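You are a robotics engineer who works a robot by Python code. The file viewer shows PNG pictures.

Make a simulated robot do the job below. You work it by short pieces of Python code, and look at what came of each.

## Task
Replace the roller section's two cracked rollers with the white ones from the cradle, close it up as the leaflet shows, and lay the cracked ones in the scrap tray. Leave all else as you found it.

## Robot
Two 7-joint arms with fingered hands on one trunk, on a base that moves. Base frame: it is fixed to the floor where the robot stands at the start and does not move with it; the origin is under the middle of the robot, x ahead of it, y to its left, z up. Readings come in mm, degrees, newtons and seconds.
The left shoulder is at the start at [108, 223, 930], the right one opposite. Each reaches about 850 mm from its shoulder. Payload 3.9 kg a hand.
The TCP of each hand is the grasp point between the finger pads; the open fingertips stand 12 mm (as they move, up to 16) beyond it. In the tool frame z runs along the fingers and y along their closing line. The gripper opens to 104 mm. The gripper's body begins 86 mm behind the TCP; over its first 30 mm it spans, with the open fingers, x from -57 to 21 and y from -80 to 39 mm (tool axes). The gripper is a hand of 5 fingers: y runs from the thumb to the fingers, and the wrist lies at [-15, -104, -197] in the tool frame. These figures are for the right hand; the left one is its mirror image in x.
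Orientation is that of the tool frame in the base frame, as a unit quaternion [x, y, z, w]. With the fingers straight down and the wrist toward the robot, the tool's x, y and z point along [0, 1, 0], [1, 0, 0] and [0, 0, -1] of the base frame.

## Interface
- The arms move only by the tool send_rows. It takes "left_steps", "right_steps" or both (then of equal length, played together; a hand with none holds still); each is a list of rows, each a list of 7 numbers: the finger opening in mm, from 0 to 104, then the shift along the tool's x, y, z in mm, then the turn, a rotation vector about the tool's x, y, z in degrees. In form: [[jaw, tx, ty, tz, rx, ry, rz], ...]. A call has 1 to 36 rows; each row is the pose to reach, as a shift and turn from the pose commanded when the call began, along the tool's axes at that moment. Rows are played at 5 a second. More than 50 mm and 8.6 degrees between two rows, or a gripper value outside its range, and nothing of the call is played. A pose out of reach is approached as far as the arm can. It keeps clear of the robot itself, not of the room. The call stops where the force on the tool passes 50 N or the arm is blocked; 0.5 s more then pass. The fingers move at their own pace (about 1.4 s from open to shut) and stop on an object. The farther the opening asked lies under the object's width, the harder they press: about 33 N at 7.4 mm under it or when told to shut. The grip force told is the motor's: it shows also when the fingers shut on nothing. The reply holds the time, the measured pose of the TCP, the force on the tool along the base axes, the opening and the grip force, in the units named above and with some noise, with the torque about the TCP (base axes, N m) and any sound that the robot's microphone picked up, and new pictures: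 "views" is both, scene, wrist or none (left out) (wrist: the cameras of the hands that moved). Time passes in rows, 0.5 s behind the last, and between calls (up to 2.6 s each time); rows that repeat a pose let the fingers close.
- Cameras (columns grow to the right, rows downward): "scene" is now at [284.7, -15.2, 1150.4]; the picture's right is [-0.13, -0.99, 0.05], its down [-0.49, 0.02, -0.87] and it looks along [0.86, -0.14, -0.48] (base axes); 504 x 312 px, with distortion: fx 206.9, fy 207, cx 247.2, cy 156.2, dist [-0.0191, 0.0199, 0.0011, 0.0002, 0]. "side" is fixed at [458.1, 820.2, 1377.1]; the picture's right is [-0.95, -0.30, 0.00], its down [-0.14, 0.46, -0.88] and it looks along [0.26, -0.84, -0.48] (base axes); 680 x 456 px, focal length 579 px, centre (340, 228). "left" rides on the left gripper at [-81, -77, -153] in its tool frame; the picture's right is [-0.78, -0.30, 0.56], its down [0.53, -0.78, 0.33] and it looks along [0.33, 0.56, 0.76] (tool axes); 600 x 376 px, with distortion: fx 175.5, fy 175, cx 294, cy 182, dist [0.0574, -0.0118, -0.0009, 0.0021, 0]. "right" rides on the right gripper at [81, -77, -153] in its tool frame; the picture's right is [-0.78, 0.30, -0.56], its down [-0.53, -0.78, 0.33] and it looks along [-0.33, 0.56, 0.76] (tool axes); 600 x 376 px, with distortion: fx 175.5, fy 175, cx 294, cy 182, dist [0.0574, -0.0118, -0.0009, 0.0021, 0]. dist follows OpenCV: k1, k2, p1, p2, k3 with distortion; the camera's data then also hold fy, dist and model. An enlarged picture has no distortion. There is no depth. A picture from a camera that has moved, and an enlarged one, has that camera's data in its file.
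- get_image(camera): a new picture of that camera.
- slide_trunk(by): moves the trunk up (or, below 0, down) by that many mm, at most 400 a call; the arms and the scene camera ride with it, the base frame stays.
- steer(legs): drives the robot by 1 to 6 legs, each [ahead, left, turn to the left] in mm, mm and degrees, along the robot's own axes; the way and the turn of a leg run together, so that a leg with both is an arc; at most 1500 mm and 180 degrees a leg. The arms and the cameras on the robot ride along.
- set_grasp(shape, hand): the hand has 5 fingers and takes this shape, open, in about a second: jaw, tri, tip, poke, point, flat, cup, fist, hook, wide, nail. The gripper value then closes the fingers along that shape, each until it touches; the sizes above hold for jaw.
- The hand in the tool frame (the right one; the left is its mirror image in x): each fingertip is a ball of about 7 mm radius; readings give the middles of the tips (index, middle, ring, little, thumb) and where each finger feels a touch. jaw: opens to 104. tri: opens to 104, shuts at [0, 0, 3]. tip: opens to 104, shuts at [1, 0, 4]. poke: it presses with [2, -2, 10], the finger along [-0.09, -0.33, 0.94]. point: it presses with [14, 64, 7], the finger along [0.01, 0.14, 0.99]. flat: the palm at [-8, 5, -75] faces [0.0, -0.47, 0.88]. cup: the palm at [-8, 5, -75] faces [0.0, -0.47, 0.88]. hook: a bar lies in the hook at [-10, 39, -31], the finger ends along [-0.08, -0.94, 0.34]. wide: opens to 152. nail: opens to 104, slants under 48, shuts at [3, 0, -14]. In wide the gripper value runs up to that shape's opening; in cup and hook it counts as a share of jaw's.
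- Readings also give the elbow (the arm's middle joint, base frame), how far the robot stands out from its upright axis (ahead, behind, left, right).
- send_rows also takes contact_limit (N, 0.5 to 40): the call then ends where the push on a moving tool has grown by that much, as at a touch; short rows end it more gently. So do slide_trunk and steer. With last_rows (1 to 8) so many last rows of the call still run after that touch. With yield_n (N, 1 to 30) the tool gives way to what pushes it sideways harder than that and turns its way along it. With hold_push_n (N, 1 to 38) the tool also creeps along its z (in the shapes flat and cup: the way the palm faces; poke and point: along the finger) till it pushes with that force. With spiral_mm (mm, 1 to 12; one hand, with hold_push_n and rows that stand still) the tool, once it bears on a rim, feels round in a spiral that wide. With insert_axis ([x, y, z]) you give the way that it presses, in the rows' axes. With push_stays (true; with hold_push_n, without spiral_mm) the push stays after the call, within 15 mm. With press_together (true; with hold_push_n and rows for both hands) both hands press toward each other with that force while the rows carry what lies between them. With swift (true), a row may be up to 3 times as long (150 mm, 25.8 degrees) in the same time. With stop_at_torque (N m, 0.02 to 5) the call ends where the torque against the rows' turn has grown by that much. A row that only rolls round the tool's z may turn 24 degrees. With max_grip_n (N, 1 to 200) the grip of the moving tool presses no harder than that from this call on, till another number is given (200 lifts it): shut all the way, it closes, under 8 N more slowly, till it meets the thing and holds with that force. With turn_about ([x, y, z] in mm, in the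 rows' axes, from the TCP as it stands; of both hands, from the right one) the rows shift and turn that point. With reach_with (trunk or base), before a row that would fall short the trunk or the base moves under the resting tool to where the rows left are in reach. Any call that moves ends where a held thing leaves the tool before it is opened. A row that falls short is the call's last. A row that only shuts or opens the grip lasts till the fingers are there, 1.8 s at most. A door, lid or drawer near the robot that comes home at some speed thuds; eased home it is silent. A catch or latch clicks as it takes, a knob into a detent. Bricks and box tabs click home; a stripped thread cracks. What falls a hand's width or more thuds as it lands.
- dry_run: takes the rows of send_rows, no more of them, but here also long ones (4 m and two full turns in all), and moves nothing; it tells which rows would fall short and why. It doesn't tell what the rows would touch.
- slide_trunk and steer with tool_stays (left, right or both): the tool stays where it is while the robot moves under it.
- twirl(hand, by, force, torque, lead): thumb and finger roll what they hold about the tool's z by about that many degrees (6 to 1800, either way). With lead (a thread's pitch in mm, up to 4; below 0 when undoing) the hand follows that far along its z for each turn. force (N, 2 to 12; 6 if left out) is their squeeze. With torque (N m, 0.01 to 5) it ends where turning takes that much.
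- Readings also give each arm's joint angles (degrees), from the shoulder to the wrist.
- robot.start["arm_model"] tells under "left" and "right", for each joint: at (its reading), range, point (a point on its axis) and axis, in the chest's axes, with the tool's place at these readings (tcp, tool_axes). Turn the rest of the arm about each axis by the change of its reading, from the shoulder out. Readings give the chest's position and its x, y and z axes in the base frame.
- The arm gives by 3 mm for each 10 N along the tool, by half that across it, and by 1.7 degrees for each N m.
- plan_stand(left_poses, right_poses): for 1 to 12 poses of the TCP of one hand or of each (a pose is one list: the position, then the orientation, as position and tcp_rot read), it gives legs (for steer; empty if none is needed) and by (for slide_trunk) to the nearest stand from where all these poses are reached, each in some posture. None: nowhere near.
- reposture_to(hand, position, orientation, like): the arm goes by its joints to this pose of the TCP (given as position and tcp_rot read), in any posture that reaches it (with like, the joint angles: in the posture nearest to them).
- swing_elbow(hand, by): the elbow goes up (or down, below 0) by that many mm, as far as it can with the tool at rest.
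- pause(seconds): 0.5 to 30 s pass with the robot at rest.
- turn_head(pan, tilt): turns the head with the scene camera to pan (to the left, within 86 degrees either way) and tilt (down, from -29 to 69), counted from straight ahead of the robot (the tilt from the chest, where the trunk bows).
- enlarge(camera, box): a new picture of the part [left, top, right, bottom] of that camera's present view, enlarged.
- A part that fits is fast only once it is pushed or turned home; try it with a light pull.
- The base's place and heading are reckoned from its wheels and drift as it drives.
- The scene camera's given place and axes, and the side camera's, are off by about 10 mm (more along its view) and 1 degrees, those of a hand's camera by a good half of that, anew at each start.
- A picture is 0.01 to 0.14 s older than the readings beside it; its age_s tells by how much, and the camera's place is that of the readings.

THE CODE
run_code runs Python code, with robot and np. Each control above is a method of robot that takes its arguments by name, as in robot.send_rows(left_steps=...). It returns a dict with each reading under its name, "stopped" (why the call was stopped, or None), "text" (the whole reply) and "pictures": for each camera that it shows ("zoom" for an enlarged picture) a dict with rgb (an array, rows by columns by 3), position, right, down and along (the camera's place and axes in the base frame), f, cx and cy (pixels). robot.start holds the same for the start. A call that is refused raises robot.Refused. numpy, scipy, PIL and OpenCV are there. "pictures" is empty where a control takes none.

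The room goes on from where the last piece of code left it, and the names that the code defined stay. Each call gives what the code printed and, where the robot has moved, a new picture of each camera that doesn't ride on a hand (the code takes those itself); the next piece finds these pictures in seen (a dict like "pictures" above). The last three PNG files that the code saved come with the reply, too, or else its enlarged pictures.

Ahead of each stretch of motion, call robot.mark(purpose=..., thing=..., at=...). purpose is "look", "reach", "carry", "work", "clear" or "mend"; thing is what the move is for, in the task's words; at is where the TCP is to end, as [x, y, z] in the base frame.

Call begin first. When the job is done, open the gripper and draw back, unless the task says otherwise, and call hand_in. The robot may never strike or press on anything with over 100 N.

Request:
begin()

```text
The code runs in /workdir/runs/start0.
t: 0.0
left_position: [442.4, 183.6, 1021.5]
left_tcp_rot: [0.707, 0.707, 0.0, 0.0]
left_wrist_force: [-0.3, 0.3, 0.1]
left_wrist_torque: [-0.01, 0.0, 0.01]
left_grip_width: 103.6
left_grasp_force: 0.0
left_shape: jaw
left_fingertips: [[-6.2, 57.7, 3.3], [10.9, 59.8, 4.8], [28.2, 60.3, 0.1], [43.4, 57.4, -19.0], [-0.7, -59.1, 1.9]]
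left_joint angles: [136.2, 45.7, -57.6, 115.7, 93.5, -115.3, 68.6]
left_elbow: [320.5, 443.4, 1045.4]
right_position: [436.1, -250.9, 1084.4]
right_tcp_rot: [0.707, 0.707, 0.0, 0.0]
right_wrist_force: [0.1, 0.2, -0.5]
right_wrist_torque: [0.04, 0.0, 0.01]
right_grip_width: 103.7
right_grasp_force: 0.0
right_shape: jaw
right_fingertips: [[6.1, 58.3, 3.1], [-11.7, 59.0, 4.7], [-27.8, 59.0, 0.2], [-43.1, 56.9, -19.0], [-0.3, -59.4, 1.8]]
right_joint angles: [149.6, 52.7, -65.3, 103.9, -81.6, 115.3, -126.6]
right_elbow: [266.9, -476.9, 1071.9]
trunk travel left (down, up): [-75.0, 316.0]
robot x, y, heading: [-0.5, 2.0, 0.3]
stands out: [519.0, 452.0, 521.0, 549.0]
chest position: [72.3, -0.4, 941.8]
chest axes: [[0.9376, 0.0001, -0.3477], [0.0, 1.0, 0.0003], [0.3477, -0.0002, 0.9376]]
head pan, tilt: [-8.0, 8.8]
at 0 s; pictures: scene, side
```

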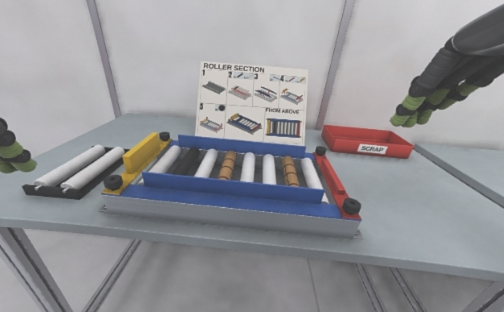

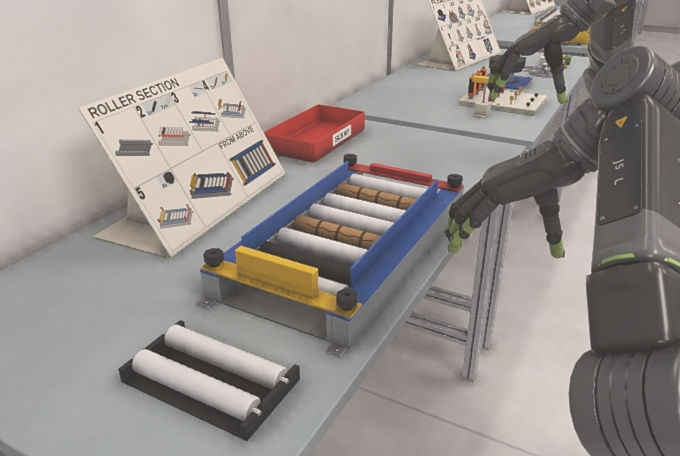

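```python
from PIL import Image
import os
def save(pic,name):
    Image.fromarray(pic['rgb']).save(name)
r=robot.enlarge(camera='scene',box=[190,55,315,150]); save(r['pictures']['zoom'],'a.png')
print(r['text'])
r=robot.enlarge(camera='side',box=[70,50,300,260]); save(r['pictures']['zoom'],'b.png')
r=robot.enlarge(camera='side',box=[180,140,480,370]); save(r['pictures']['zoom'],'c.png')
print(robot.start.keys())
print(robot.start['arm_model'])
print({k:v for k,v in robot.start['pictures']['scene'].items() if k!='rgb'})
```

```text
3.27 times; it has an f, cx and cy of its own
dict_keys(['stopped', 'text', 't', 'left_position', 'left_tcp_rot', 'left_wrist_force', 'left_wrist_torque', 'left_grip_width', 'left_grasp_force', 'left_shape', 'left_fingertips', 'left_joint angles', 'left_elbow', 'right_position', 'right_tcp_rot', 'right_wrist_force', 'right_wrist_torque', 'right_grip_width', 'right_grasp_force', 'right_shape', 'right_fingertips', 'right_joint angles', 'right_elbow', 'trunk travel left (down, up)', 'robot x, y, heading', 'stands out', 'chest position', 'chest axes', 'head pan, tilt', 'pictures', 'arm_model'])
{'left': {'at': [136.17, 45.66, -57.62, 115.69, 93.54, -115.28, 68.61], 'range': [[-66.0, 170.0], [-23.0, 147.0], [-147.0, 147.0], [2.0, 144.0], [-164.0, 164.0], [-115.0, 115.0], [-172.0, 172.0]], 'point': [[37.5, 153.8, 0.0], [37.5, 223.3, 0.0], [85.0, 293.6, 49.6], [196.3, 445.8, 181.6], [187.6, 372.1, 246.9], [150.1, 199.0, 351.4], [196.5, 199.0, 321.8]], 'axis': [[-0.0001, -1.0, 0.0002], [-0.7231, 0.0002, 0.6907], [-0.4828, -0.7153, -0.5052], [0.8752, -0.3744, -0.3062], [0.1824, 0.8418, -0.5081], [-0.5012, -0.365, -0.7846], [-0.8428, 0.0002, 0.5383]], 'slides': [False, False, False, False, False, False, False], 'tcp': [316.8, 184.0, 203.0], 'tool_axes':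 [[0.0, 1.0, -0.0003], [0.9371, 0.0001, 0.3491], [0.3491, -0.0003, -0.9371]]}, 'right': {'at': [149.63, 52.7, -65.33, 103.92, -81.62, 115.29, -126.58], 'range': [[-66.0, 170.0], [-23.0, 147.0], [-147.0, 147.0], [2.0, 144.0], [-164.0, 164.0], [-115.0, 115.0], [-172.0, 172.0]], 'point': [[37.5, -153.3, 0.1], [37.5, -222.8, 0.1], [67.5, -301.0, 51.6], [137.5, -472.4, 188.4], [136.6, -414.9, 268.7], [122.2, -265.6, 409.4], [168.5, -265.6, 379.8]], 'axis': [[-0.0001, -1.0, 0.0002], [0.864, -0.0002, -0.5034], [0.305, -0.7954, 0.5238], [-0.9523, -0.2528, 0.1706], [-0.0702, 0.7261, 0.684], [-0.4324, 0.5958, -0.6768], [0.8428, 0.0003, -0.5383]], 'slides': [False, False, False, False, False, False, False], 'tcp': [288.9, -250.5, 261.0], 'tool_axes': [[-0.0004, 1.0, -0.0001], [0.9371, 0.0004, 0.3491], [0.3491, 0.0, -0.9371]]}}
{'position': array([ 284.7,  -15.2, 1150.4]), 'right': array([-0.1299, -0.9904,  0.0479]), 'down': array([-0.4856,  0.0214, -0.8739]), 'along': array([ 0.8645, -0.1368, -0.4837]), 'f': 206.9, 'cx': 247.2, 'cy': 156.2, 'fy': 207.0, 'dist': array([-0.0191,  0.0199,  0.0011,  0.0002,  0.    ]), 'model': 'radial', 'age_s': 0.028}
at 0 s; pictures: a.png, b.png, c.png
```

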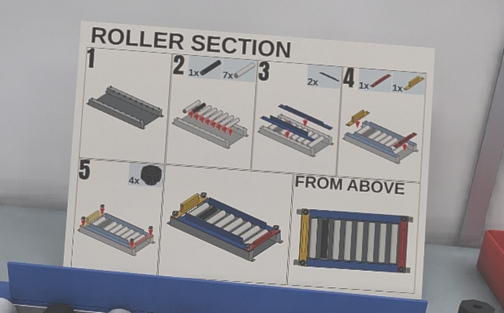

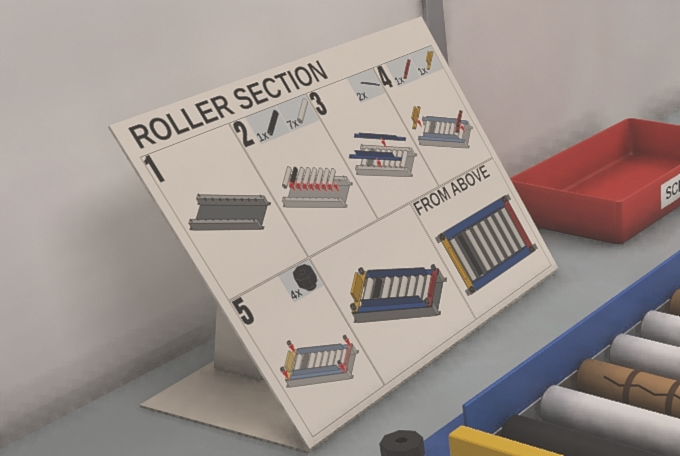

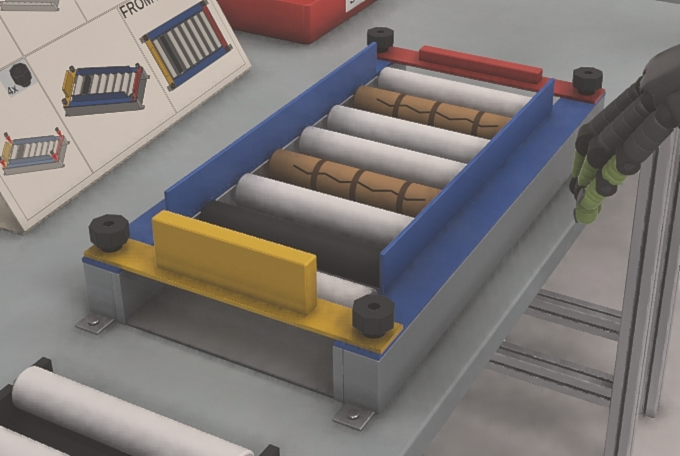

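```python
def zoom(cam,box,name=None,scale=1):
    r=robot.enlarge(camera=cam,box=box); p=r['pictures']['zoom']
    if name:
        im=Image.fromarray(p['rgb'])
        if scale!=1: im=im.resize((int(im.width*scale),int(im.height*scale)),Image.LANCZOS)
        im.save(name)
    return p
p=zoom('scene',[222,68,306,110],'a.png',2)
p=zoom('scene',[195,100,306,145],'b.png',2)
p=zoom('side',[150,70,260,150],'c.png',1.5)
print({k:v for k,v in p.items() if k!='rgb'})
```

```text
{'position': array([ 458.1,  820.2, 1377.1]), 'right': array([-0.9546, -0.2978,  0.    ]), 'down': array([-0.1436,  0.4601, -0.8762]), 'along': array([ 0.261 , -0.8364, -0.482 ]), 'f': 3301.0, 'cx': 1109.5, 'cy': 900.6, 'age_s': 0.021}
at 0 s; pictures: a.png, b.png, c.png
```

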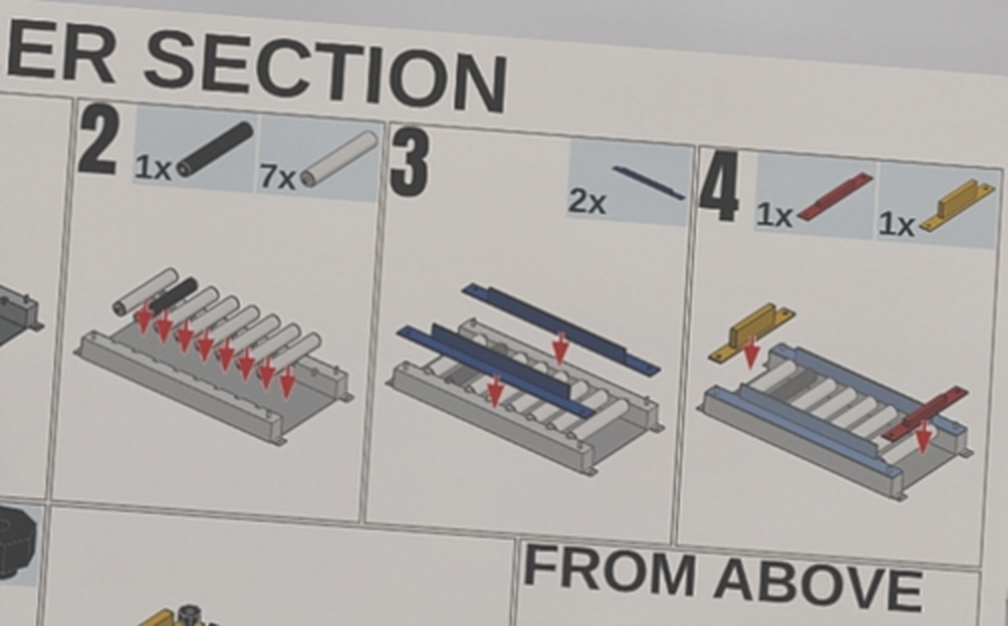

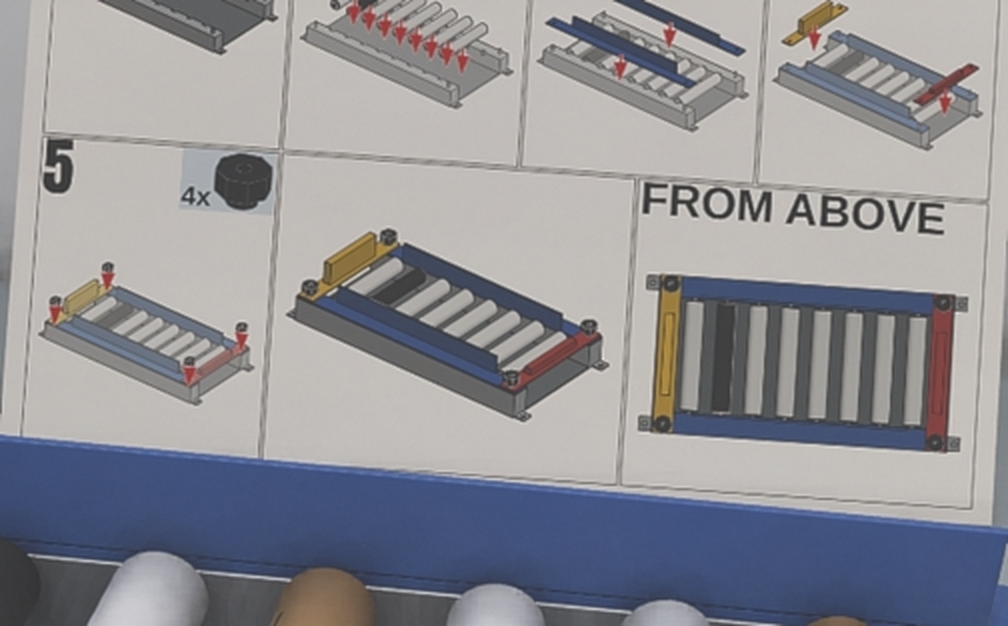

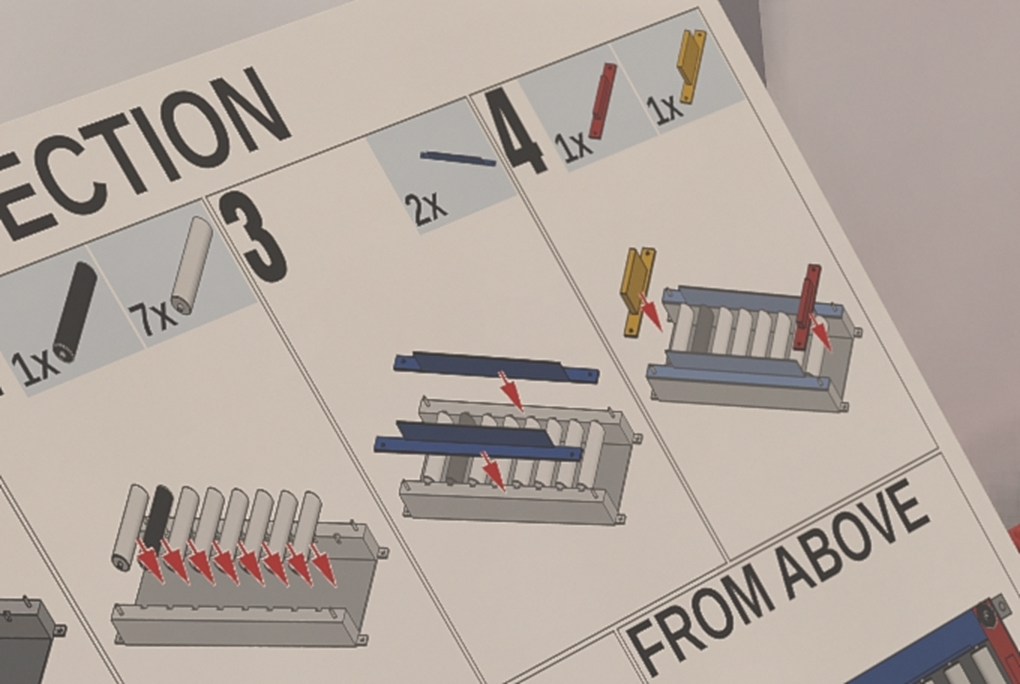

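```python
Z={}
Z['sL']=zoom('scene',[92,125,192,225],'a.png',2)
Z['sR']=zoom('scene',[280,140,380,240],'b.png',2)
Z['sC']=zoom('scene',[15,135,135,210],'c.png',2)
```

```text
at 0 s; pictures: a.png, b.png, c.png
```

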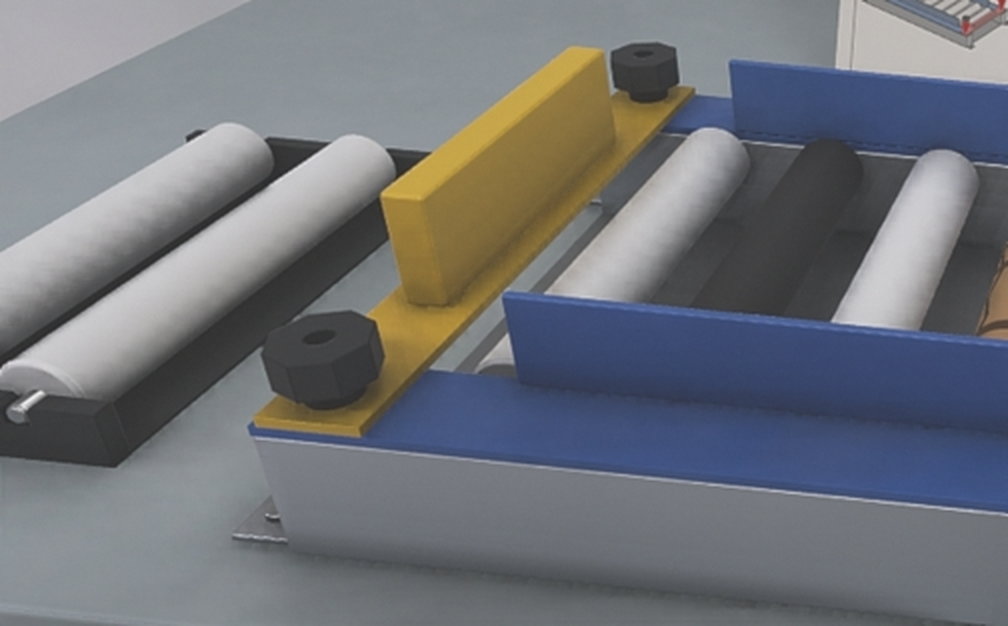

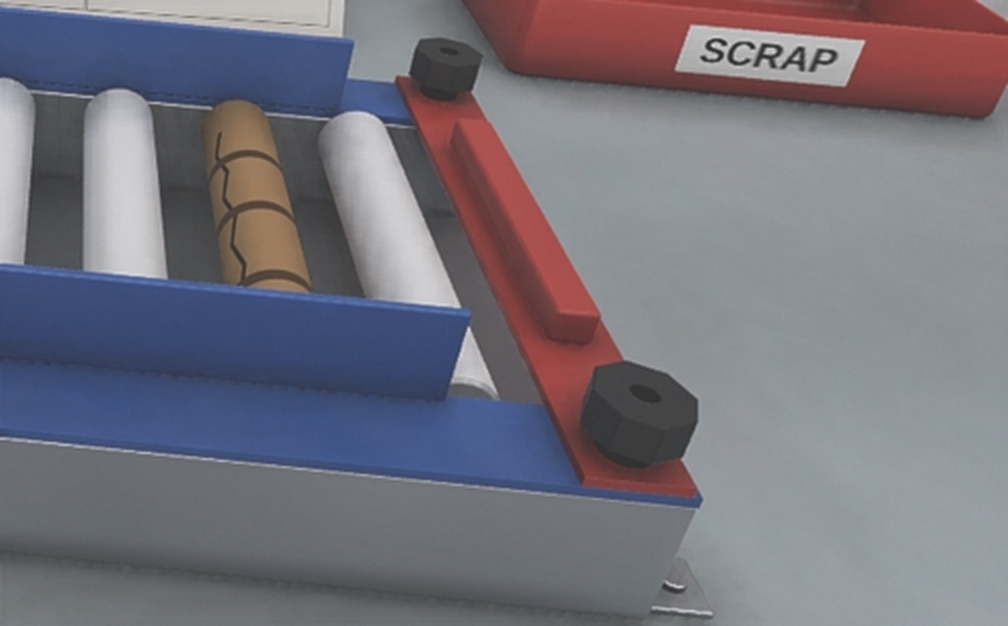

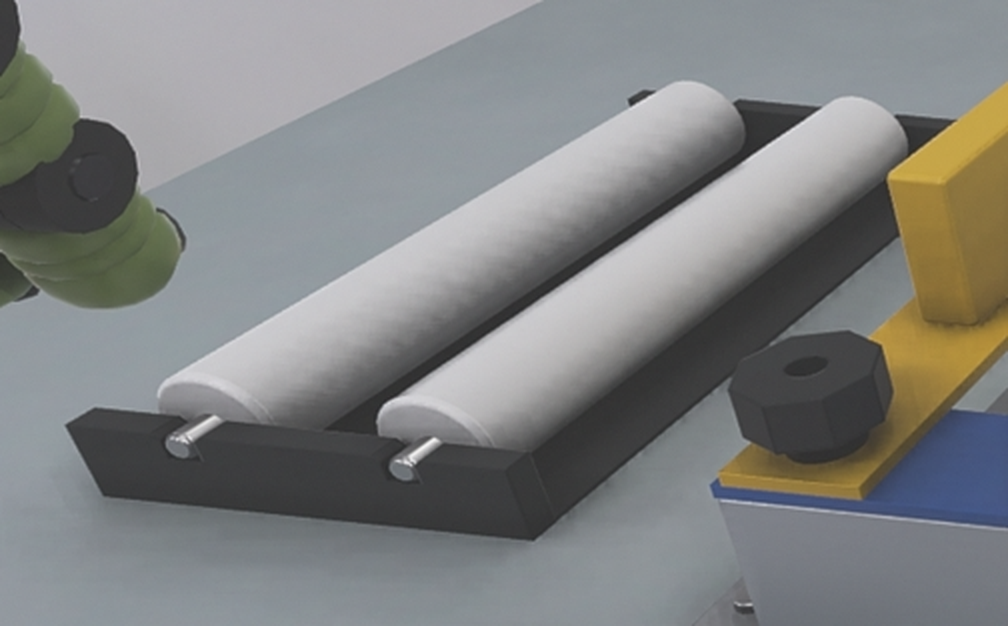

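```python
Z['dY']=zoom('side',[190,235,380,365],'a.png',1.6)
Z['dR']=zoom('side',[330,140,480,240],'b.png',1.6)
Z['dC']=zoom('side',[110,310,310,450],'c.png',1.6)
```

```text
at 0 s; pictures: a.png, b.png, c.png
```

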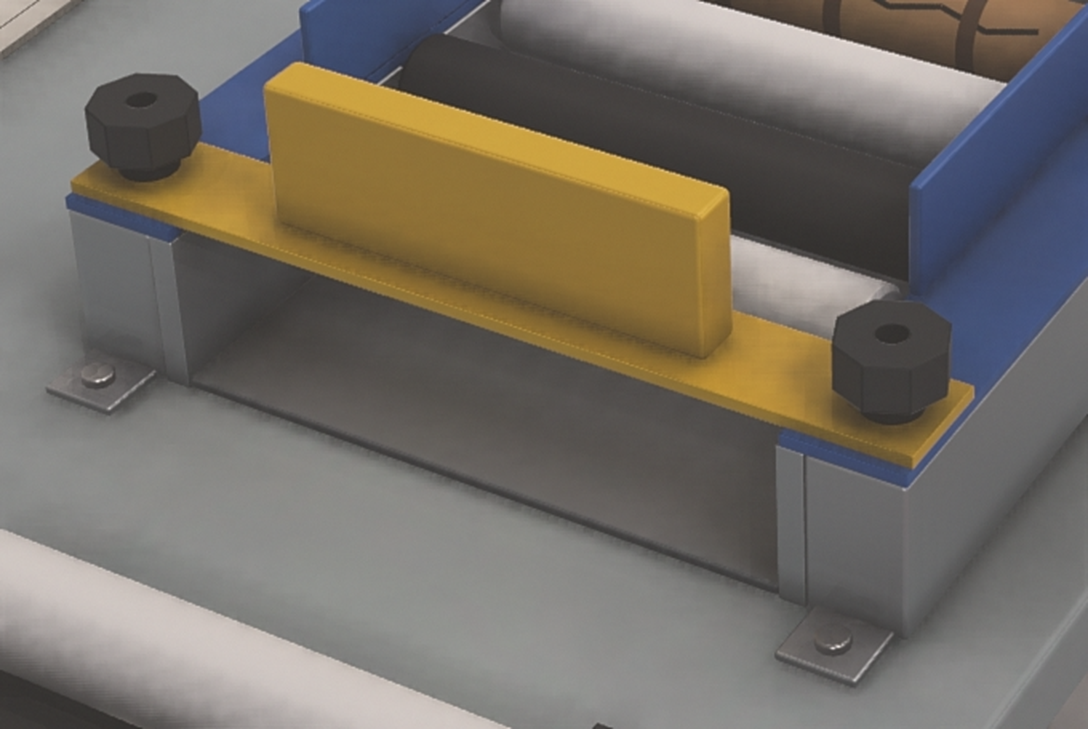

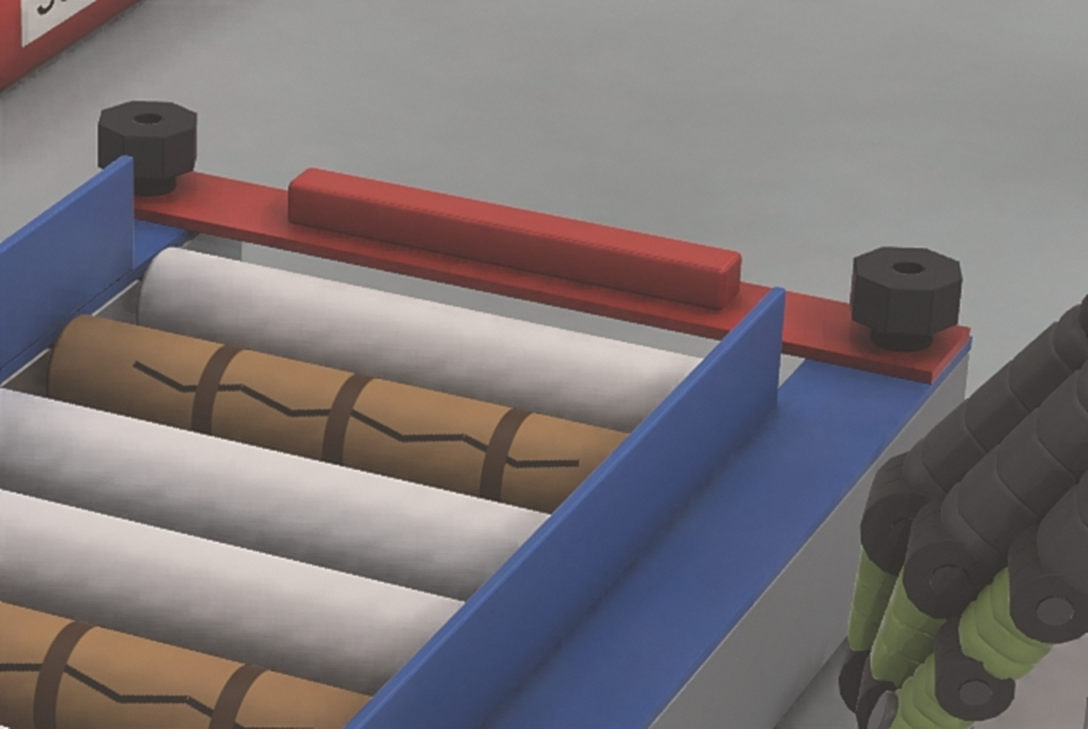

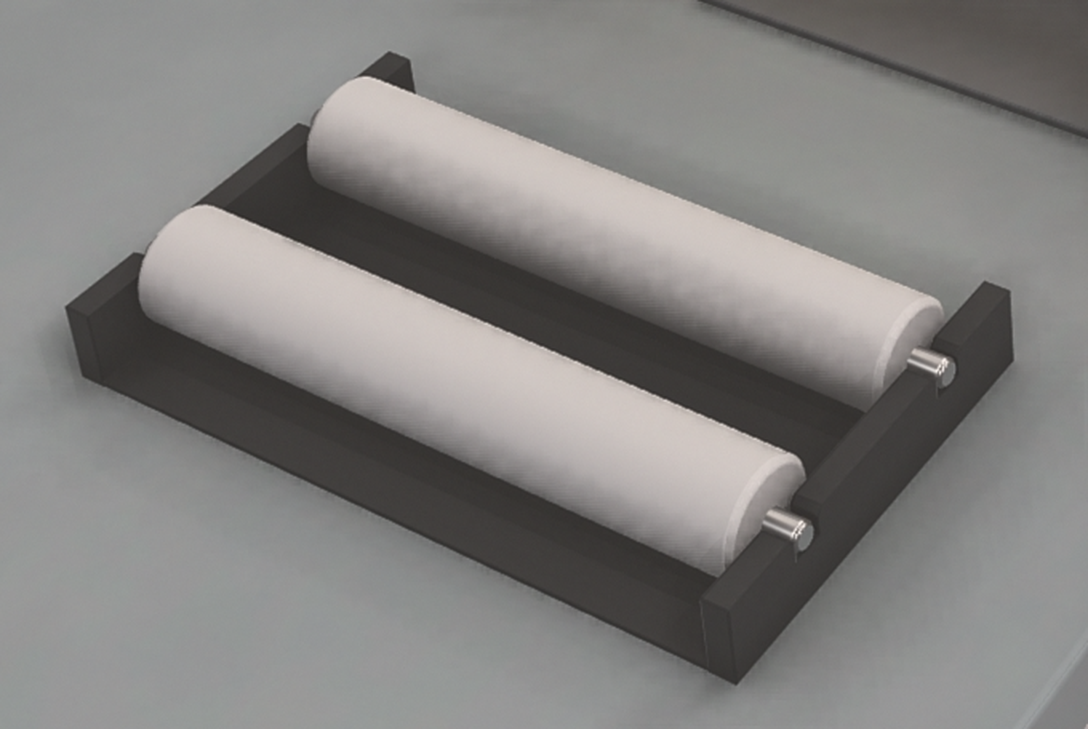

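```python
import cv2
def ray(p,u,v,s=1):
    # pixel from picture scaled by s
    u=(u+0.5)/s-0.5; v=(v+0.5)/s-0.5
    f=p['f']; fy=p.get('fy',f)
    if p.get('dist') is not None and np.any(p['dist']):
        K=np.array([[f,0,p['cx']],[0,fy,p['cy']],[0,0,1.]])
        x,y=cv2.undistortPointsIter(np.array([[[u,v]]],float),K,np.array(p['dist'],float),None,None,(3,100,1e-9))[0,0]
    else:
        x=(u-p['cx'])/f; y=(v-p['cy'])/fy
    d=np.array(p['along'])+x*np.array(p['right'])+y*np.array(p['down'])
    return np.array(p['position'],float),d/np.linalg.norm(d)
def tri(*rays):
    A=np.zeros((3,3));b=np.zeros(3)
    for o,d in rays:
        M=np.eye(3)-np.outer(d,d);A+=M;b+=M@o
    X=np.linalg.solve(A,b)
    return X,[float(np.linalg.norm(np.cross(X-o,d))) for o,d in rays]
def onz(r,z):
    o,d=r; return o+d*(z-o[2])/d[2]
def proj(p,X,s=1):
    d=np.array(X,float)-p['position']
    c=np.array([d@p['right'],d@p['down'],d@p['along']])
    f=p['f']; fy=p.get('fy',f)
    if p.get('dist') is not None and np.any(p['dist']):
        K=np.array([[f,0,p['cx']],[0,fy,p['cy']],[0,0,1.]])
        uv=cv2.projectPoints(c[None],np.zeros(3),np.zeros(3),K,np.array(p['dist'],float))[0][0,0]
    else: uv=np.array([p['cx']+f*c[0]/c[2],p['cy']+fy*c[1]/c[2]])
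    return (uv+0.5)*s-0.5
np.set_printoptions(precision=1,suppress=True)
pts={'kNL':[('sL',319,336,2),('dY',893,333,1.6)],
'kFL':[('sL',645,53,2),('dY',142,99,1.6)],
'kNR':[('sR',645,393,2),('dR',908,267,1.6)],
'kFR':[('sR',448,50,2),('dR',148,118,1.6)],
'yNLtop':[('sL',254,417,2),('dY',914,456,1.6)],
'yNRtop':[('sL',360,424,2),('dY',973,388,1.6)],
'footNL':[('sL',233,537,2),('dY',855,680,1.6)],
'ax1':[('sC',403,468,2),('dC',947,373,1.6)],
'ax2':[('sC',179,445,2),('dC',804,536,1.6)],
'crad1':[('sC',535,540,2),('dC',1013,360,1.6)],
'crad2':[('sC',104,495,2),('dC',737,684,1.6)],
'bNL':[('sL',505,294,2),('dY',918,184,1.6)],
'bNR':[('sR',469,315,2),('dR',783,290,1.6)],
'bFR':[('sR',352,42,2),('dR',131,158,1.6)],
'bFL':[('sL',730,62,2),('dY',306,8,1.6)],
}
for k,v in pts.items():
    print(k,*tri(*[ray(Z[n],u,w,s) for n,u,w,s in v]))
for h in ['left','right']:
    r=robot.get_image(camera=h); Z[h+'0']=r['pictures'][h]
    Image.fromarray(Z[h+'0']['rgb']).resize((1200,752),Image.LANCZOS).save(h+'.png')
```

```text
kNL [643.6 189.  908.5] [1.9640360551851286, 1.964036055185141]
kFL [876.4 141.2 905.5] [2.443237383026228, 2.4432373830262253]
kNR [ 552.1 -261.8  904.1] [6.583113366734905, 6.583113366735071]
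kFR [ 785.8 -310.4  900.4] [7.413541034962425, 7.413541034962414]
yNLtop [632.2 208.1 887.2] [2.110607421551905, 2.110607421551949]
yNRtop [626.5 175.9 886.7] [1.6736242347703052, 1.673624234770406]
footNL [639.4 231.8 833.5] [2.757525848828365, 2.7575258488283536]
ax1 [684.5 316.1 852. ] [1.3530936556968873, 1.353093655696865]
ax2 [696.1 374.9 853.1] [0.9403642081116833, 0.9403642081118527]
crad1 [678.5 288.  832. ] [1.8660151323783782, 1.8660151323784162]
crad2 [701.  403.2 834.3] [0.9638641501132229, 0.9638641501131855]
bNL [652.7 135.6 916.8] [2.641862635653286, 2.641862635653134]
bNR [ 580.6 -217.7  912.6] [6.121732382861343, 6.121732382861458]
bFR [ 775.4 -257.7  910. ] [6.874457960635773, 6.87445796063621]
bFL [846.6  96.6 914.3] [3.454148653849837, 3.4541486538497277]
at 0 s; pictures: left.png, right.png
```

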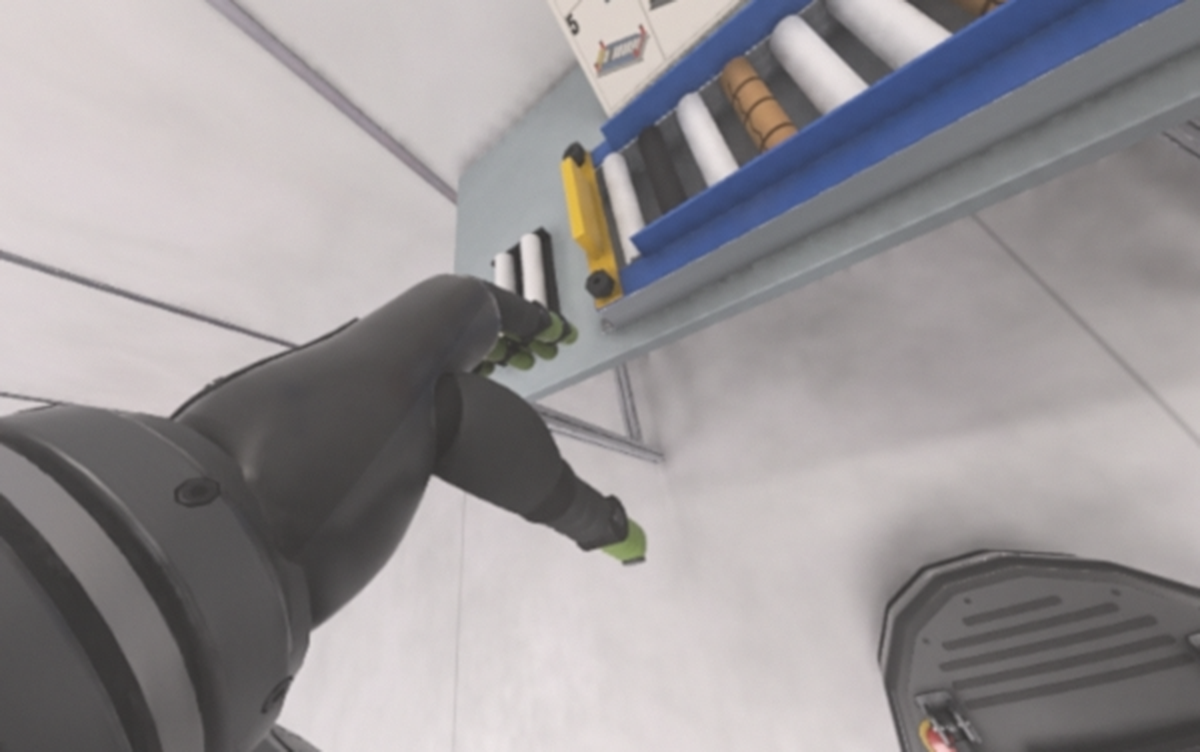

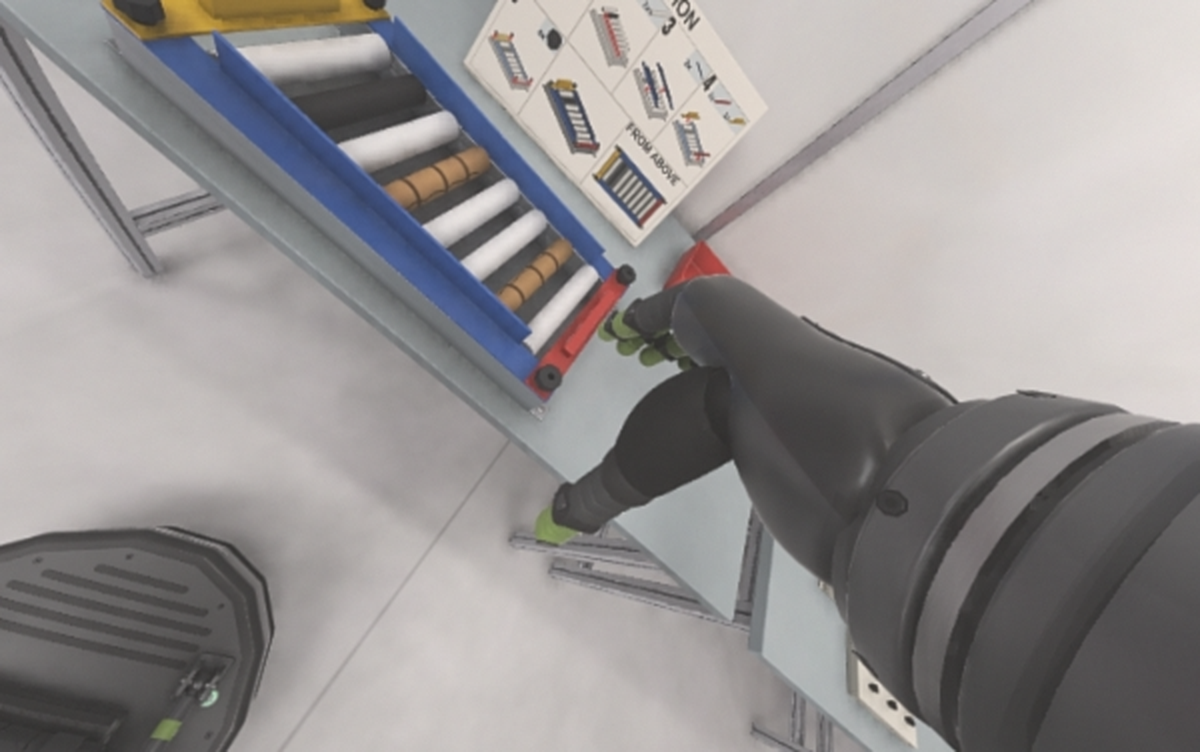

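```python
Z['s0']=robot.get_image(camera='scene')['pictures']['scene']
Z['d0']=robot.get_image(camera='side')['pictures']['side']
def ortho(p,z,xr,yr,res=1.0,frame=None):
    xs=np.arange(xr[1],xr[0],-res); ys=np.arange(yr[1],yr[0],-res)
    X,Y=np.meshgrid(xs,ys,indexing='ij')
    P=np.stack([X,Y,np.full_like(X,z,dtype=float)],-1).reshape(-1,3).astype(float)
    if frame is not None: P=P@frame[0].T+frame[1]
    d=P-p['position']
    c=np.stack([d@p['right'],d@p['down'],d@p['along']],-1)
    x=c[:,0]/c[:,2]; y=c[:,1]/c[:,2]
    if p.get('dist') is not None and np.any(p['dist']):
        k1,k2,p1,p2,k3=p['dist']; r2=x*x+y*y; k=1+k1*r2+k2*r2**2+k3*r2**3
        bad=r2>4.5
        x,y=x*k+2*p1*x*y+p2*(r2+2*x*x), y*k+p1*(r2+2*y*y)+2*p2*x*y
        x[bad]=1e3
    u=p['cx']+p['f']*x; v=p['cy']+p.get('fy',p['f'])*y
    u[c[:,2]<=0]=-10
    return cv2.remap(p['rgb'],u.reshape(X.shape).astype(np.float32),v.reshape(X.shape).astype(np.float32),cv2.INTER_CUBIC)
def grid(im,xr,yr,res,step=100):
    im=im.copy()
    for x in range(int(np.ceil(xr[0]/step)*step),int(xr[1]),step):
        v=int((xr[1]-x)/res); cv2.line(im,(0,v),(im.shape[1],v),(0,255,0),1); cv2.putText(im,str(x),(2,v-2),0,0.45,(255,255,0),1)
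    for y in range(int(np.ceil(yr[0]/step)*step),int(yr[1]),step):
        u=int((yr[1]-y)/res); cv2.line(im,(u,0),(u,im.shape[0]),(0,255,0),1); cv2.putText(im,str(y),(u+2,12),0,0.45,(255,255,0),1)
    return im
from scipy.spatial.transform import Rotation as Rot
yaw=np.degrees(np.arctan2(141.2-189,876.4-643.6)); print(yaw)
F=(Rot.from_euler('z',yaw,degrees=True).as_matrix(),np.array([714.5,-60.5,0]))
xr=(-300,600);yr=(-800,700)
Image.fromarray(grid(ortho(Z['s0'],832,xr,yr,1.25,F),xr,yr,1.25)).save('a.png')
Image.fromarray(grid(ortho(Z['d0'],832,xr,yr,1.25,F),xr,yr,1.25)).save('b.png')
```

```text
-11.60307551195246
at 0 s; pictures: a.png, b.png
```

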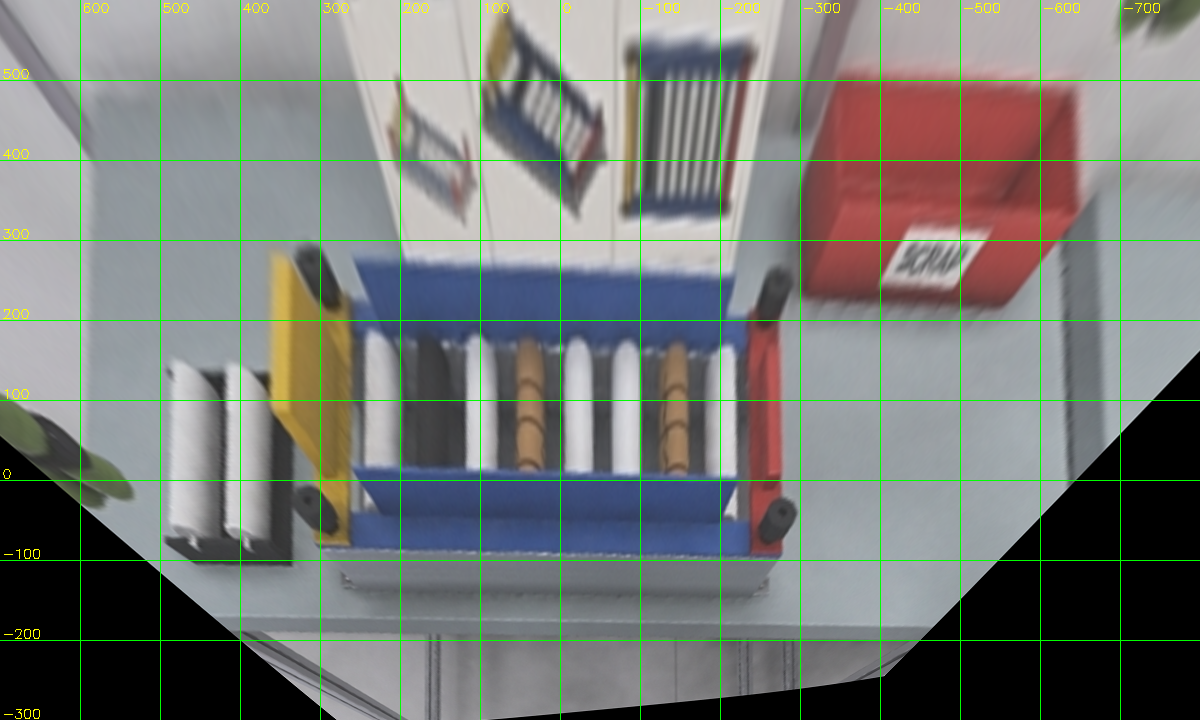

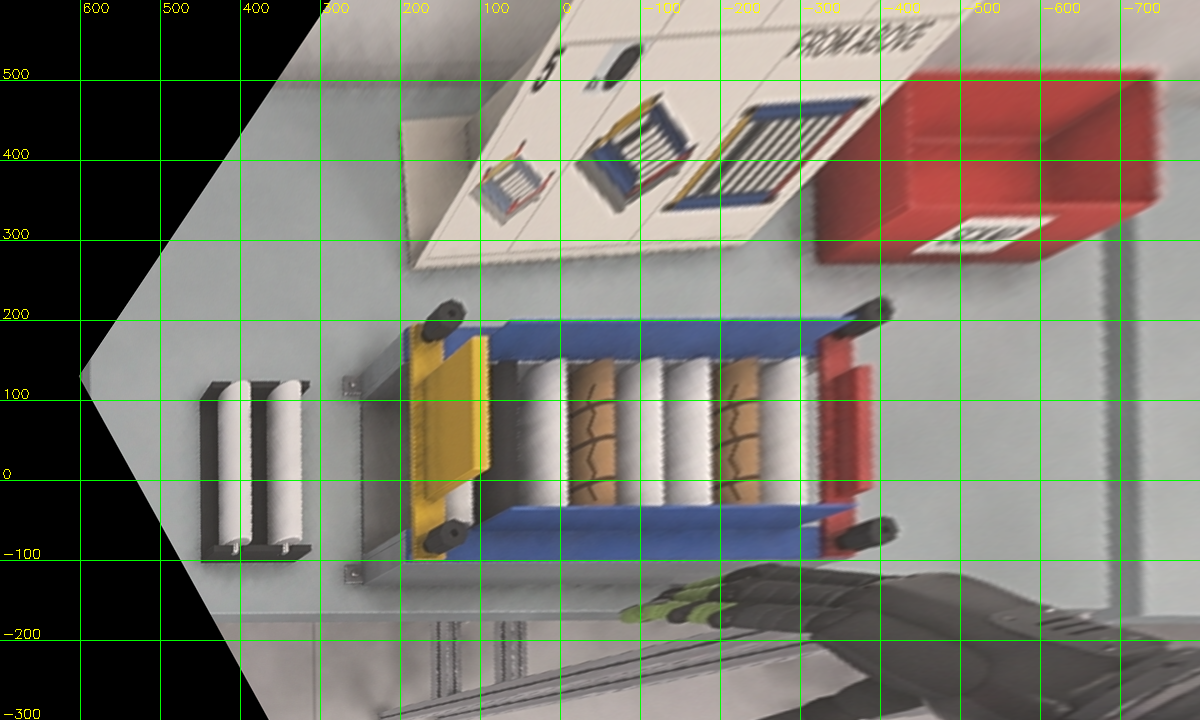

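```python
R0=np.array([[0,1,0],[1,0,0],[0,0,-1.]])
def Rz(a): return Rot.from_euler('z',a,degrees=True).as_matrix()
SY=yaw; SO=F[1].copy()
def S(x,y,z): return Rz(SY)@np.array([x,y,z],float)+SO
def RS(a): return Rz(SY+a)@R0
def pose(p,R): return list(map(float,p))+list(map(float,Rot.from_matrix(R).as_quat()))
L=[((-119,230,900),-20),((119,230,900),-20),((0,230,920),-90),((10,355,855),-90),((10,415,855),-90),((0,25,880),-90),((0,-125,880),-90),((220,400,850),-90),((200,0,860),0),((-100,0,905),0)]
Rr=[((-119,-230,900),20),((119,-230,900),20),((0,-230,895),90),((0,25,880),90),((0,-125,880),90),((320,-440,870),45),((0,-400,840),90),((200,0,860),0),((-100,0,905),0)]
r=robot.plan_stand(left_poses=[pose(S(*p),RS(a)) for p,a in L],right_poses=[pose(S(*p),RS(a)) for p,a in Rr])
print(r['text'])
r=robot.plan_stand(left_poses=[pose(S(*p),RS(a)) for p,a in L])
print(r['text'])
r=robot.plan_stand(right_poses=[pose(S(*p),RS(a)) for p,a in Rr])
print(r['text'])
zoom('side',[420,130,600,280],'a.png',1.5)
zoom('scene',[380,0,504,140],'b.png',2)
```

```text
legs: None
by: None
legs: [[375.0, 525.0, 0.0], [0.0, 0.0, -90.0]]
by: 0.0
legs: [[150.0, -300.0, 0.0], [0.0, 0.0, 30.0]]
by: 0.0
at 0 s; pictures: scene, side, a.png, b.png
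```

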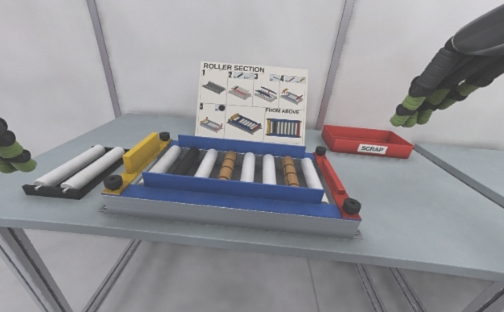

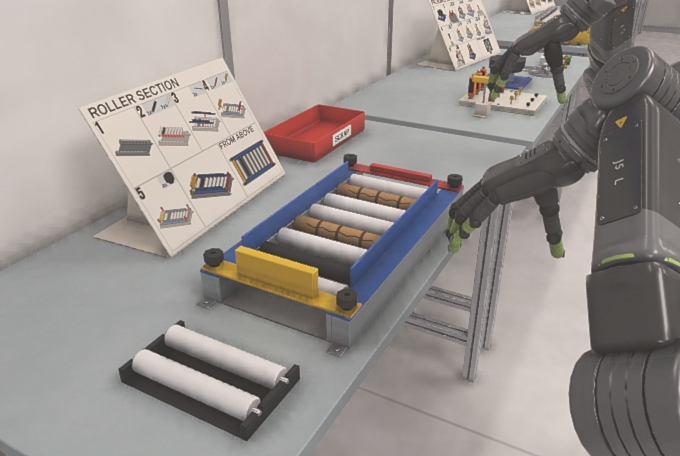

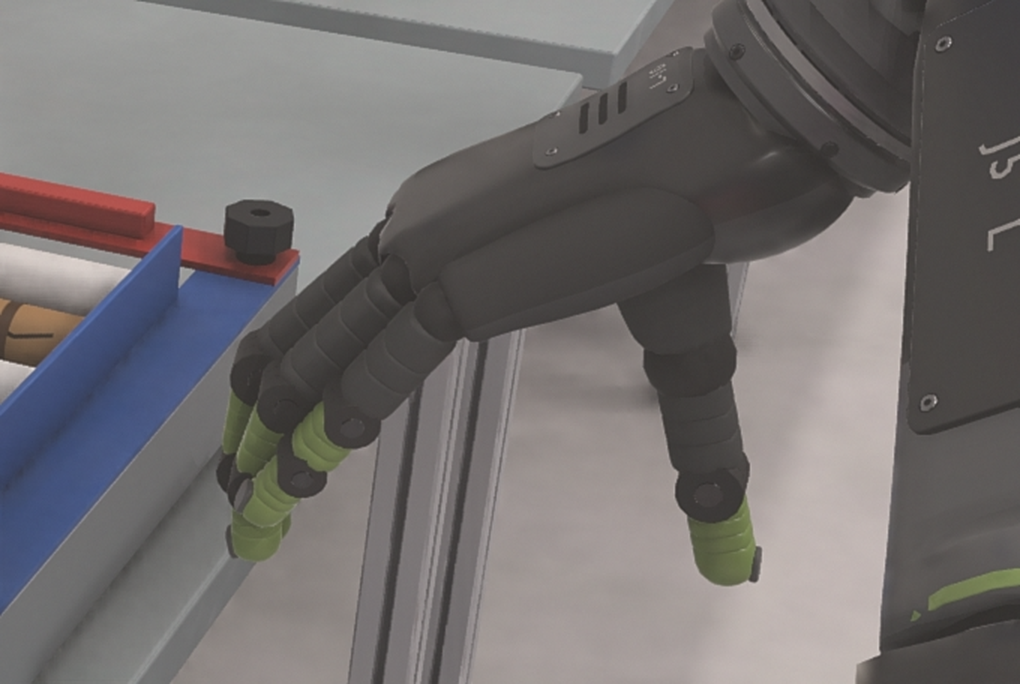

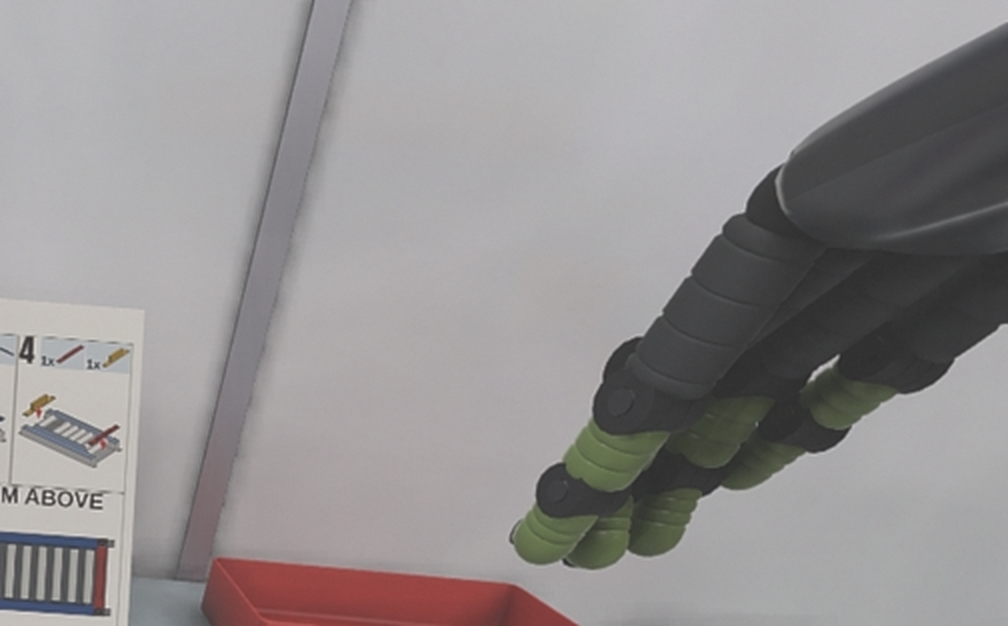

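```python
AM=robot.start['arm_model']
def rodr(a,t):
    K=np.array([[0,-a[2],a[1]],[a[2],0,-a[0]],[-a[1],a[0],0]])
    return np.eye(3)+np.sin(t)*K+(1-np.cos(t))*K@K
MOD={}
for h in AM:
    m=AM[h]
    ax=np.array(m['axis']);ax/=np.linalg.norm(ax,axis=1)[:,None]
    MOD[h]=dict(at=np.array(m['at']),rng=np.array(m['range']),pt=np.array(m['point']),ax=ax,tcp=np.array(m['tcp']),Rt=np.array(m['tool_axes']).T)
def fk(h,q):
    m=MOD[h];R=np.eye(3);t=np.zeros(3);P=[];A=[]
    for i in range(7):
        P.append(R@m['pt'][i]+t);A.append(R@m['ax'][i])
        Ri=rodr(m['ax'][i],np.radians(q[i]-m['at'][i]))
        t=t+R@(m['pt'][i]-Ri@m['pt'][i]);R=R@Ri
    return R@m['tcp']+t,R@m['Rt'],np.array(P),np.array(A)
def ik(h,p,R,q0,it=80,margin=3):
    m=MOD[h];q=np.array(q0,float);lo=m['rng'][:,0]+margin;hi=m['rng'][:,1]-margin
    for k in range(it):
        x,Rx,P,A=fk(h,q)
        e=np.r_[p-x,Rot.from_matrix(R@Rx.T).as_rotvec()*200]
        if np.linalg.norm(e)<0.3: break
        J=np.vstack([np.cross(A,x-P).T,A.T*200])
        w=np.ones(7)
        for _ in range(3):
            Jw=J*w
            dq=np.degrees(Jw.T@np.linalg.solve(Jw@Jw.T+400*np.eye(6),e))
            bad=((q<=lo)&(dq<0))|((q>=hi)&(dq>0))
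            if not bad.any(): break
            w[bad]=0
        dq*=min(1,15/np.abs(dq).max()) if np.abs(dq).max()>0 else 1
        q=np.clip(q+dq,lo,hi)
    return q,np.linalg.norm(e)
st=robot.start
C0=np.array(st['chest position']);CR0=np.array(st['chest axes']).T
for h in MOD:
    x,Rx,P,A=fk(h,MOD[h]['at']);print(CR0@x+C0,(CR0@P.T).T+C0)
# reach table for candidate chests
def reach(h,p,R,C,CR,seeds):
    best=None
    for s in seeds:
        q,e=ik(h,CR.T@(p-C),CR.T@R,s)
        if best is None or e<best[1]: best=(q,e)
        if e<1: break
    return best
def chest(X,Y,z,pitch,dx):
    return S(X+dx,Y,z),Rz(SY)@Rot.from_euler('y',pitch,degrees=True).as_matrix()
for (X,z,pitch,dx) in [(-560,942,20,72),(-560,1100,10,40),(-560,1240,0,0),(-500,1240,0,0),(-500,1100,0,0)]:
    C,CR=chest(X,0,z,pitch,dx)
    print(X,z,pitch,[round(reach('left',S(*p),RS(a),C,CR,[MOD['left']['at']])[1]) for p,a in L],[round(reach('right',S(*p),RS(a),C,CR,[MOD['right']['at']])[1]) for p,a in Rr])
```

```text
[ 439.9  183.6 1022. ] [[ 107.5  153.4  928.8]
 [ 107.5  222.9  928.8]
 [ 169.2  293.2  958.8]
 [ 319.5  445.4 1043.9]
 [ 334.   371.7 1108.2]
 [ 335.2  198.5 1219.1]
 [ 368.4  198.6 1175.3]]
[ 433.9 -250.9 1086. ] [[ 107.5 -153.7  928.8]
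 [ 107.5 -223.2  928.8]
 [ 153.5 -301.4  966.6]
 [ 266.7 -472.8 1070.5]
 [ 293.8 -415.3 1146.1]
 [ 329.2 -266.1 1283.1]
 [ 362.3 -266.1 1239.2]]
-560 942 20 [0, 0, 0, 0, 0, 0, 0, 83, 0, 0] [0, 0, 159, 96, 144, 174, 238, 0, 0]
-560 1100 10 [0, 0, 0, 0, 0, 0, 0, 98, 0, 0] [0, 0, 128, 36, 95, 168, 76, 0, 0]
-560 1240 0 [0, 0, 0, 0, 13, 0, 0, 139, 91, 0] [0, 2, 71, 36, 53, 167, 45, 37, 0]
-500 1240 0 [0, 0, 0, 0, 0, 0, 0, 102, 0, 0] [0, 0, 95, 26, 67, 127, 50, 0, 0]
-500 1100 0 [0, 0, 0, 0, 0, 0, 0, 83, 0, 0] [0, 0, 124, 33, 89, 155, 81, 0, 0]
at 0 s; pictures: none, as the robot has not moved
```

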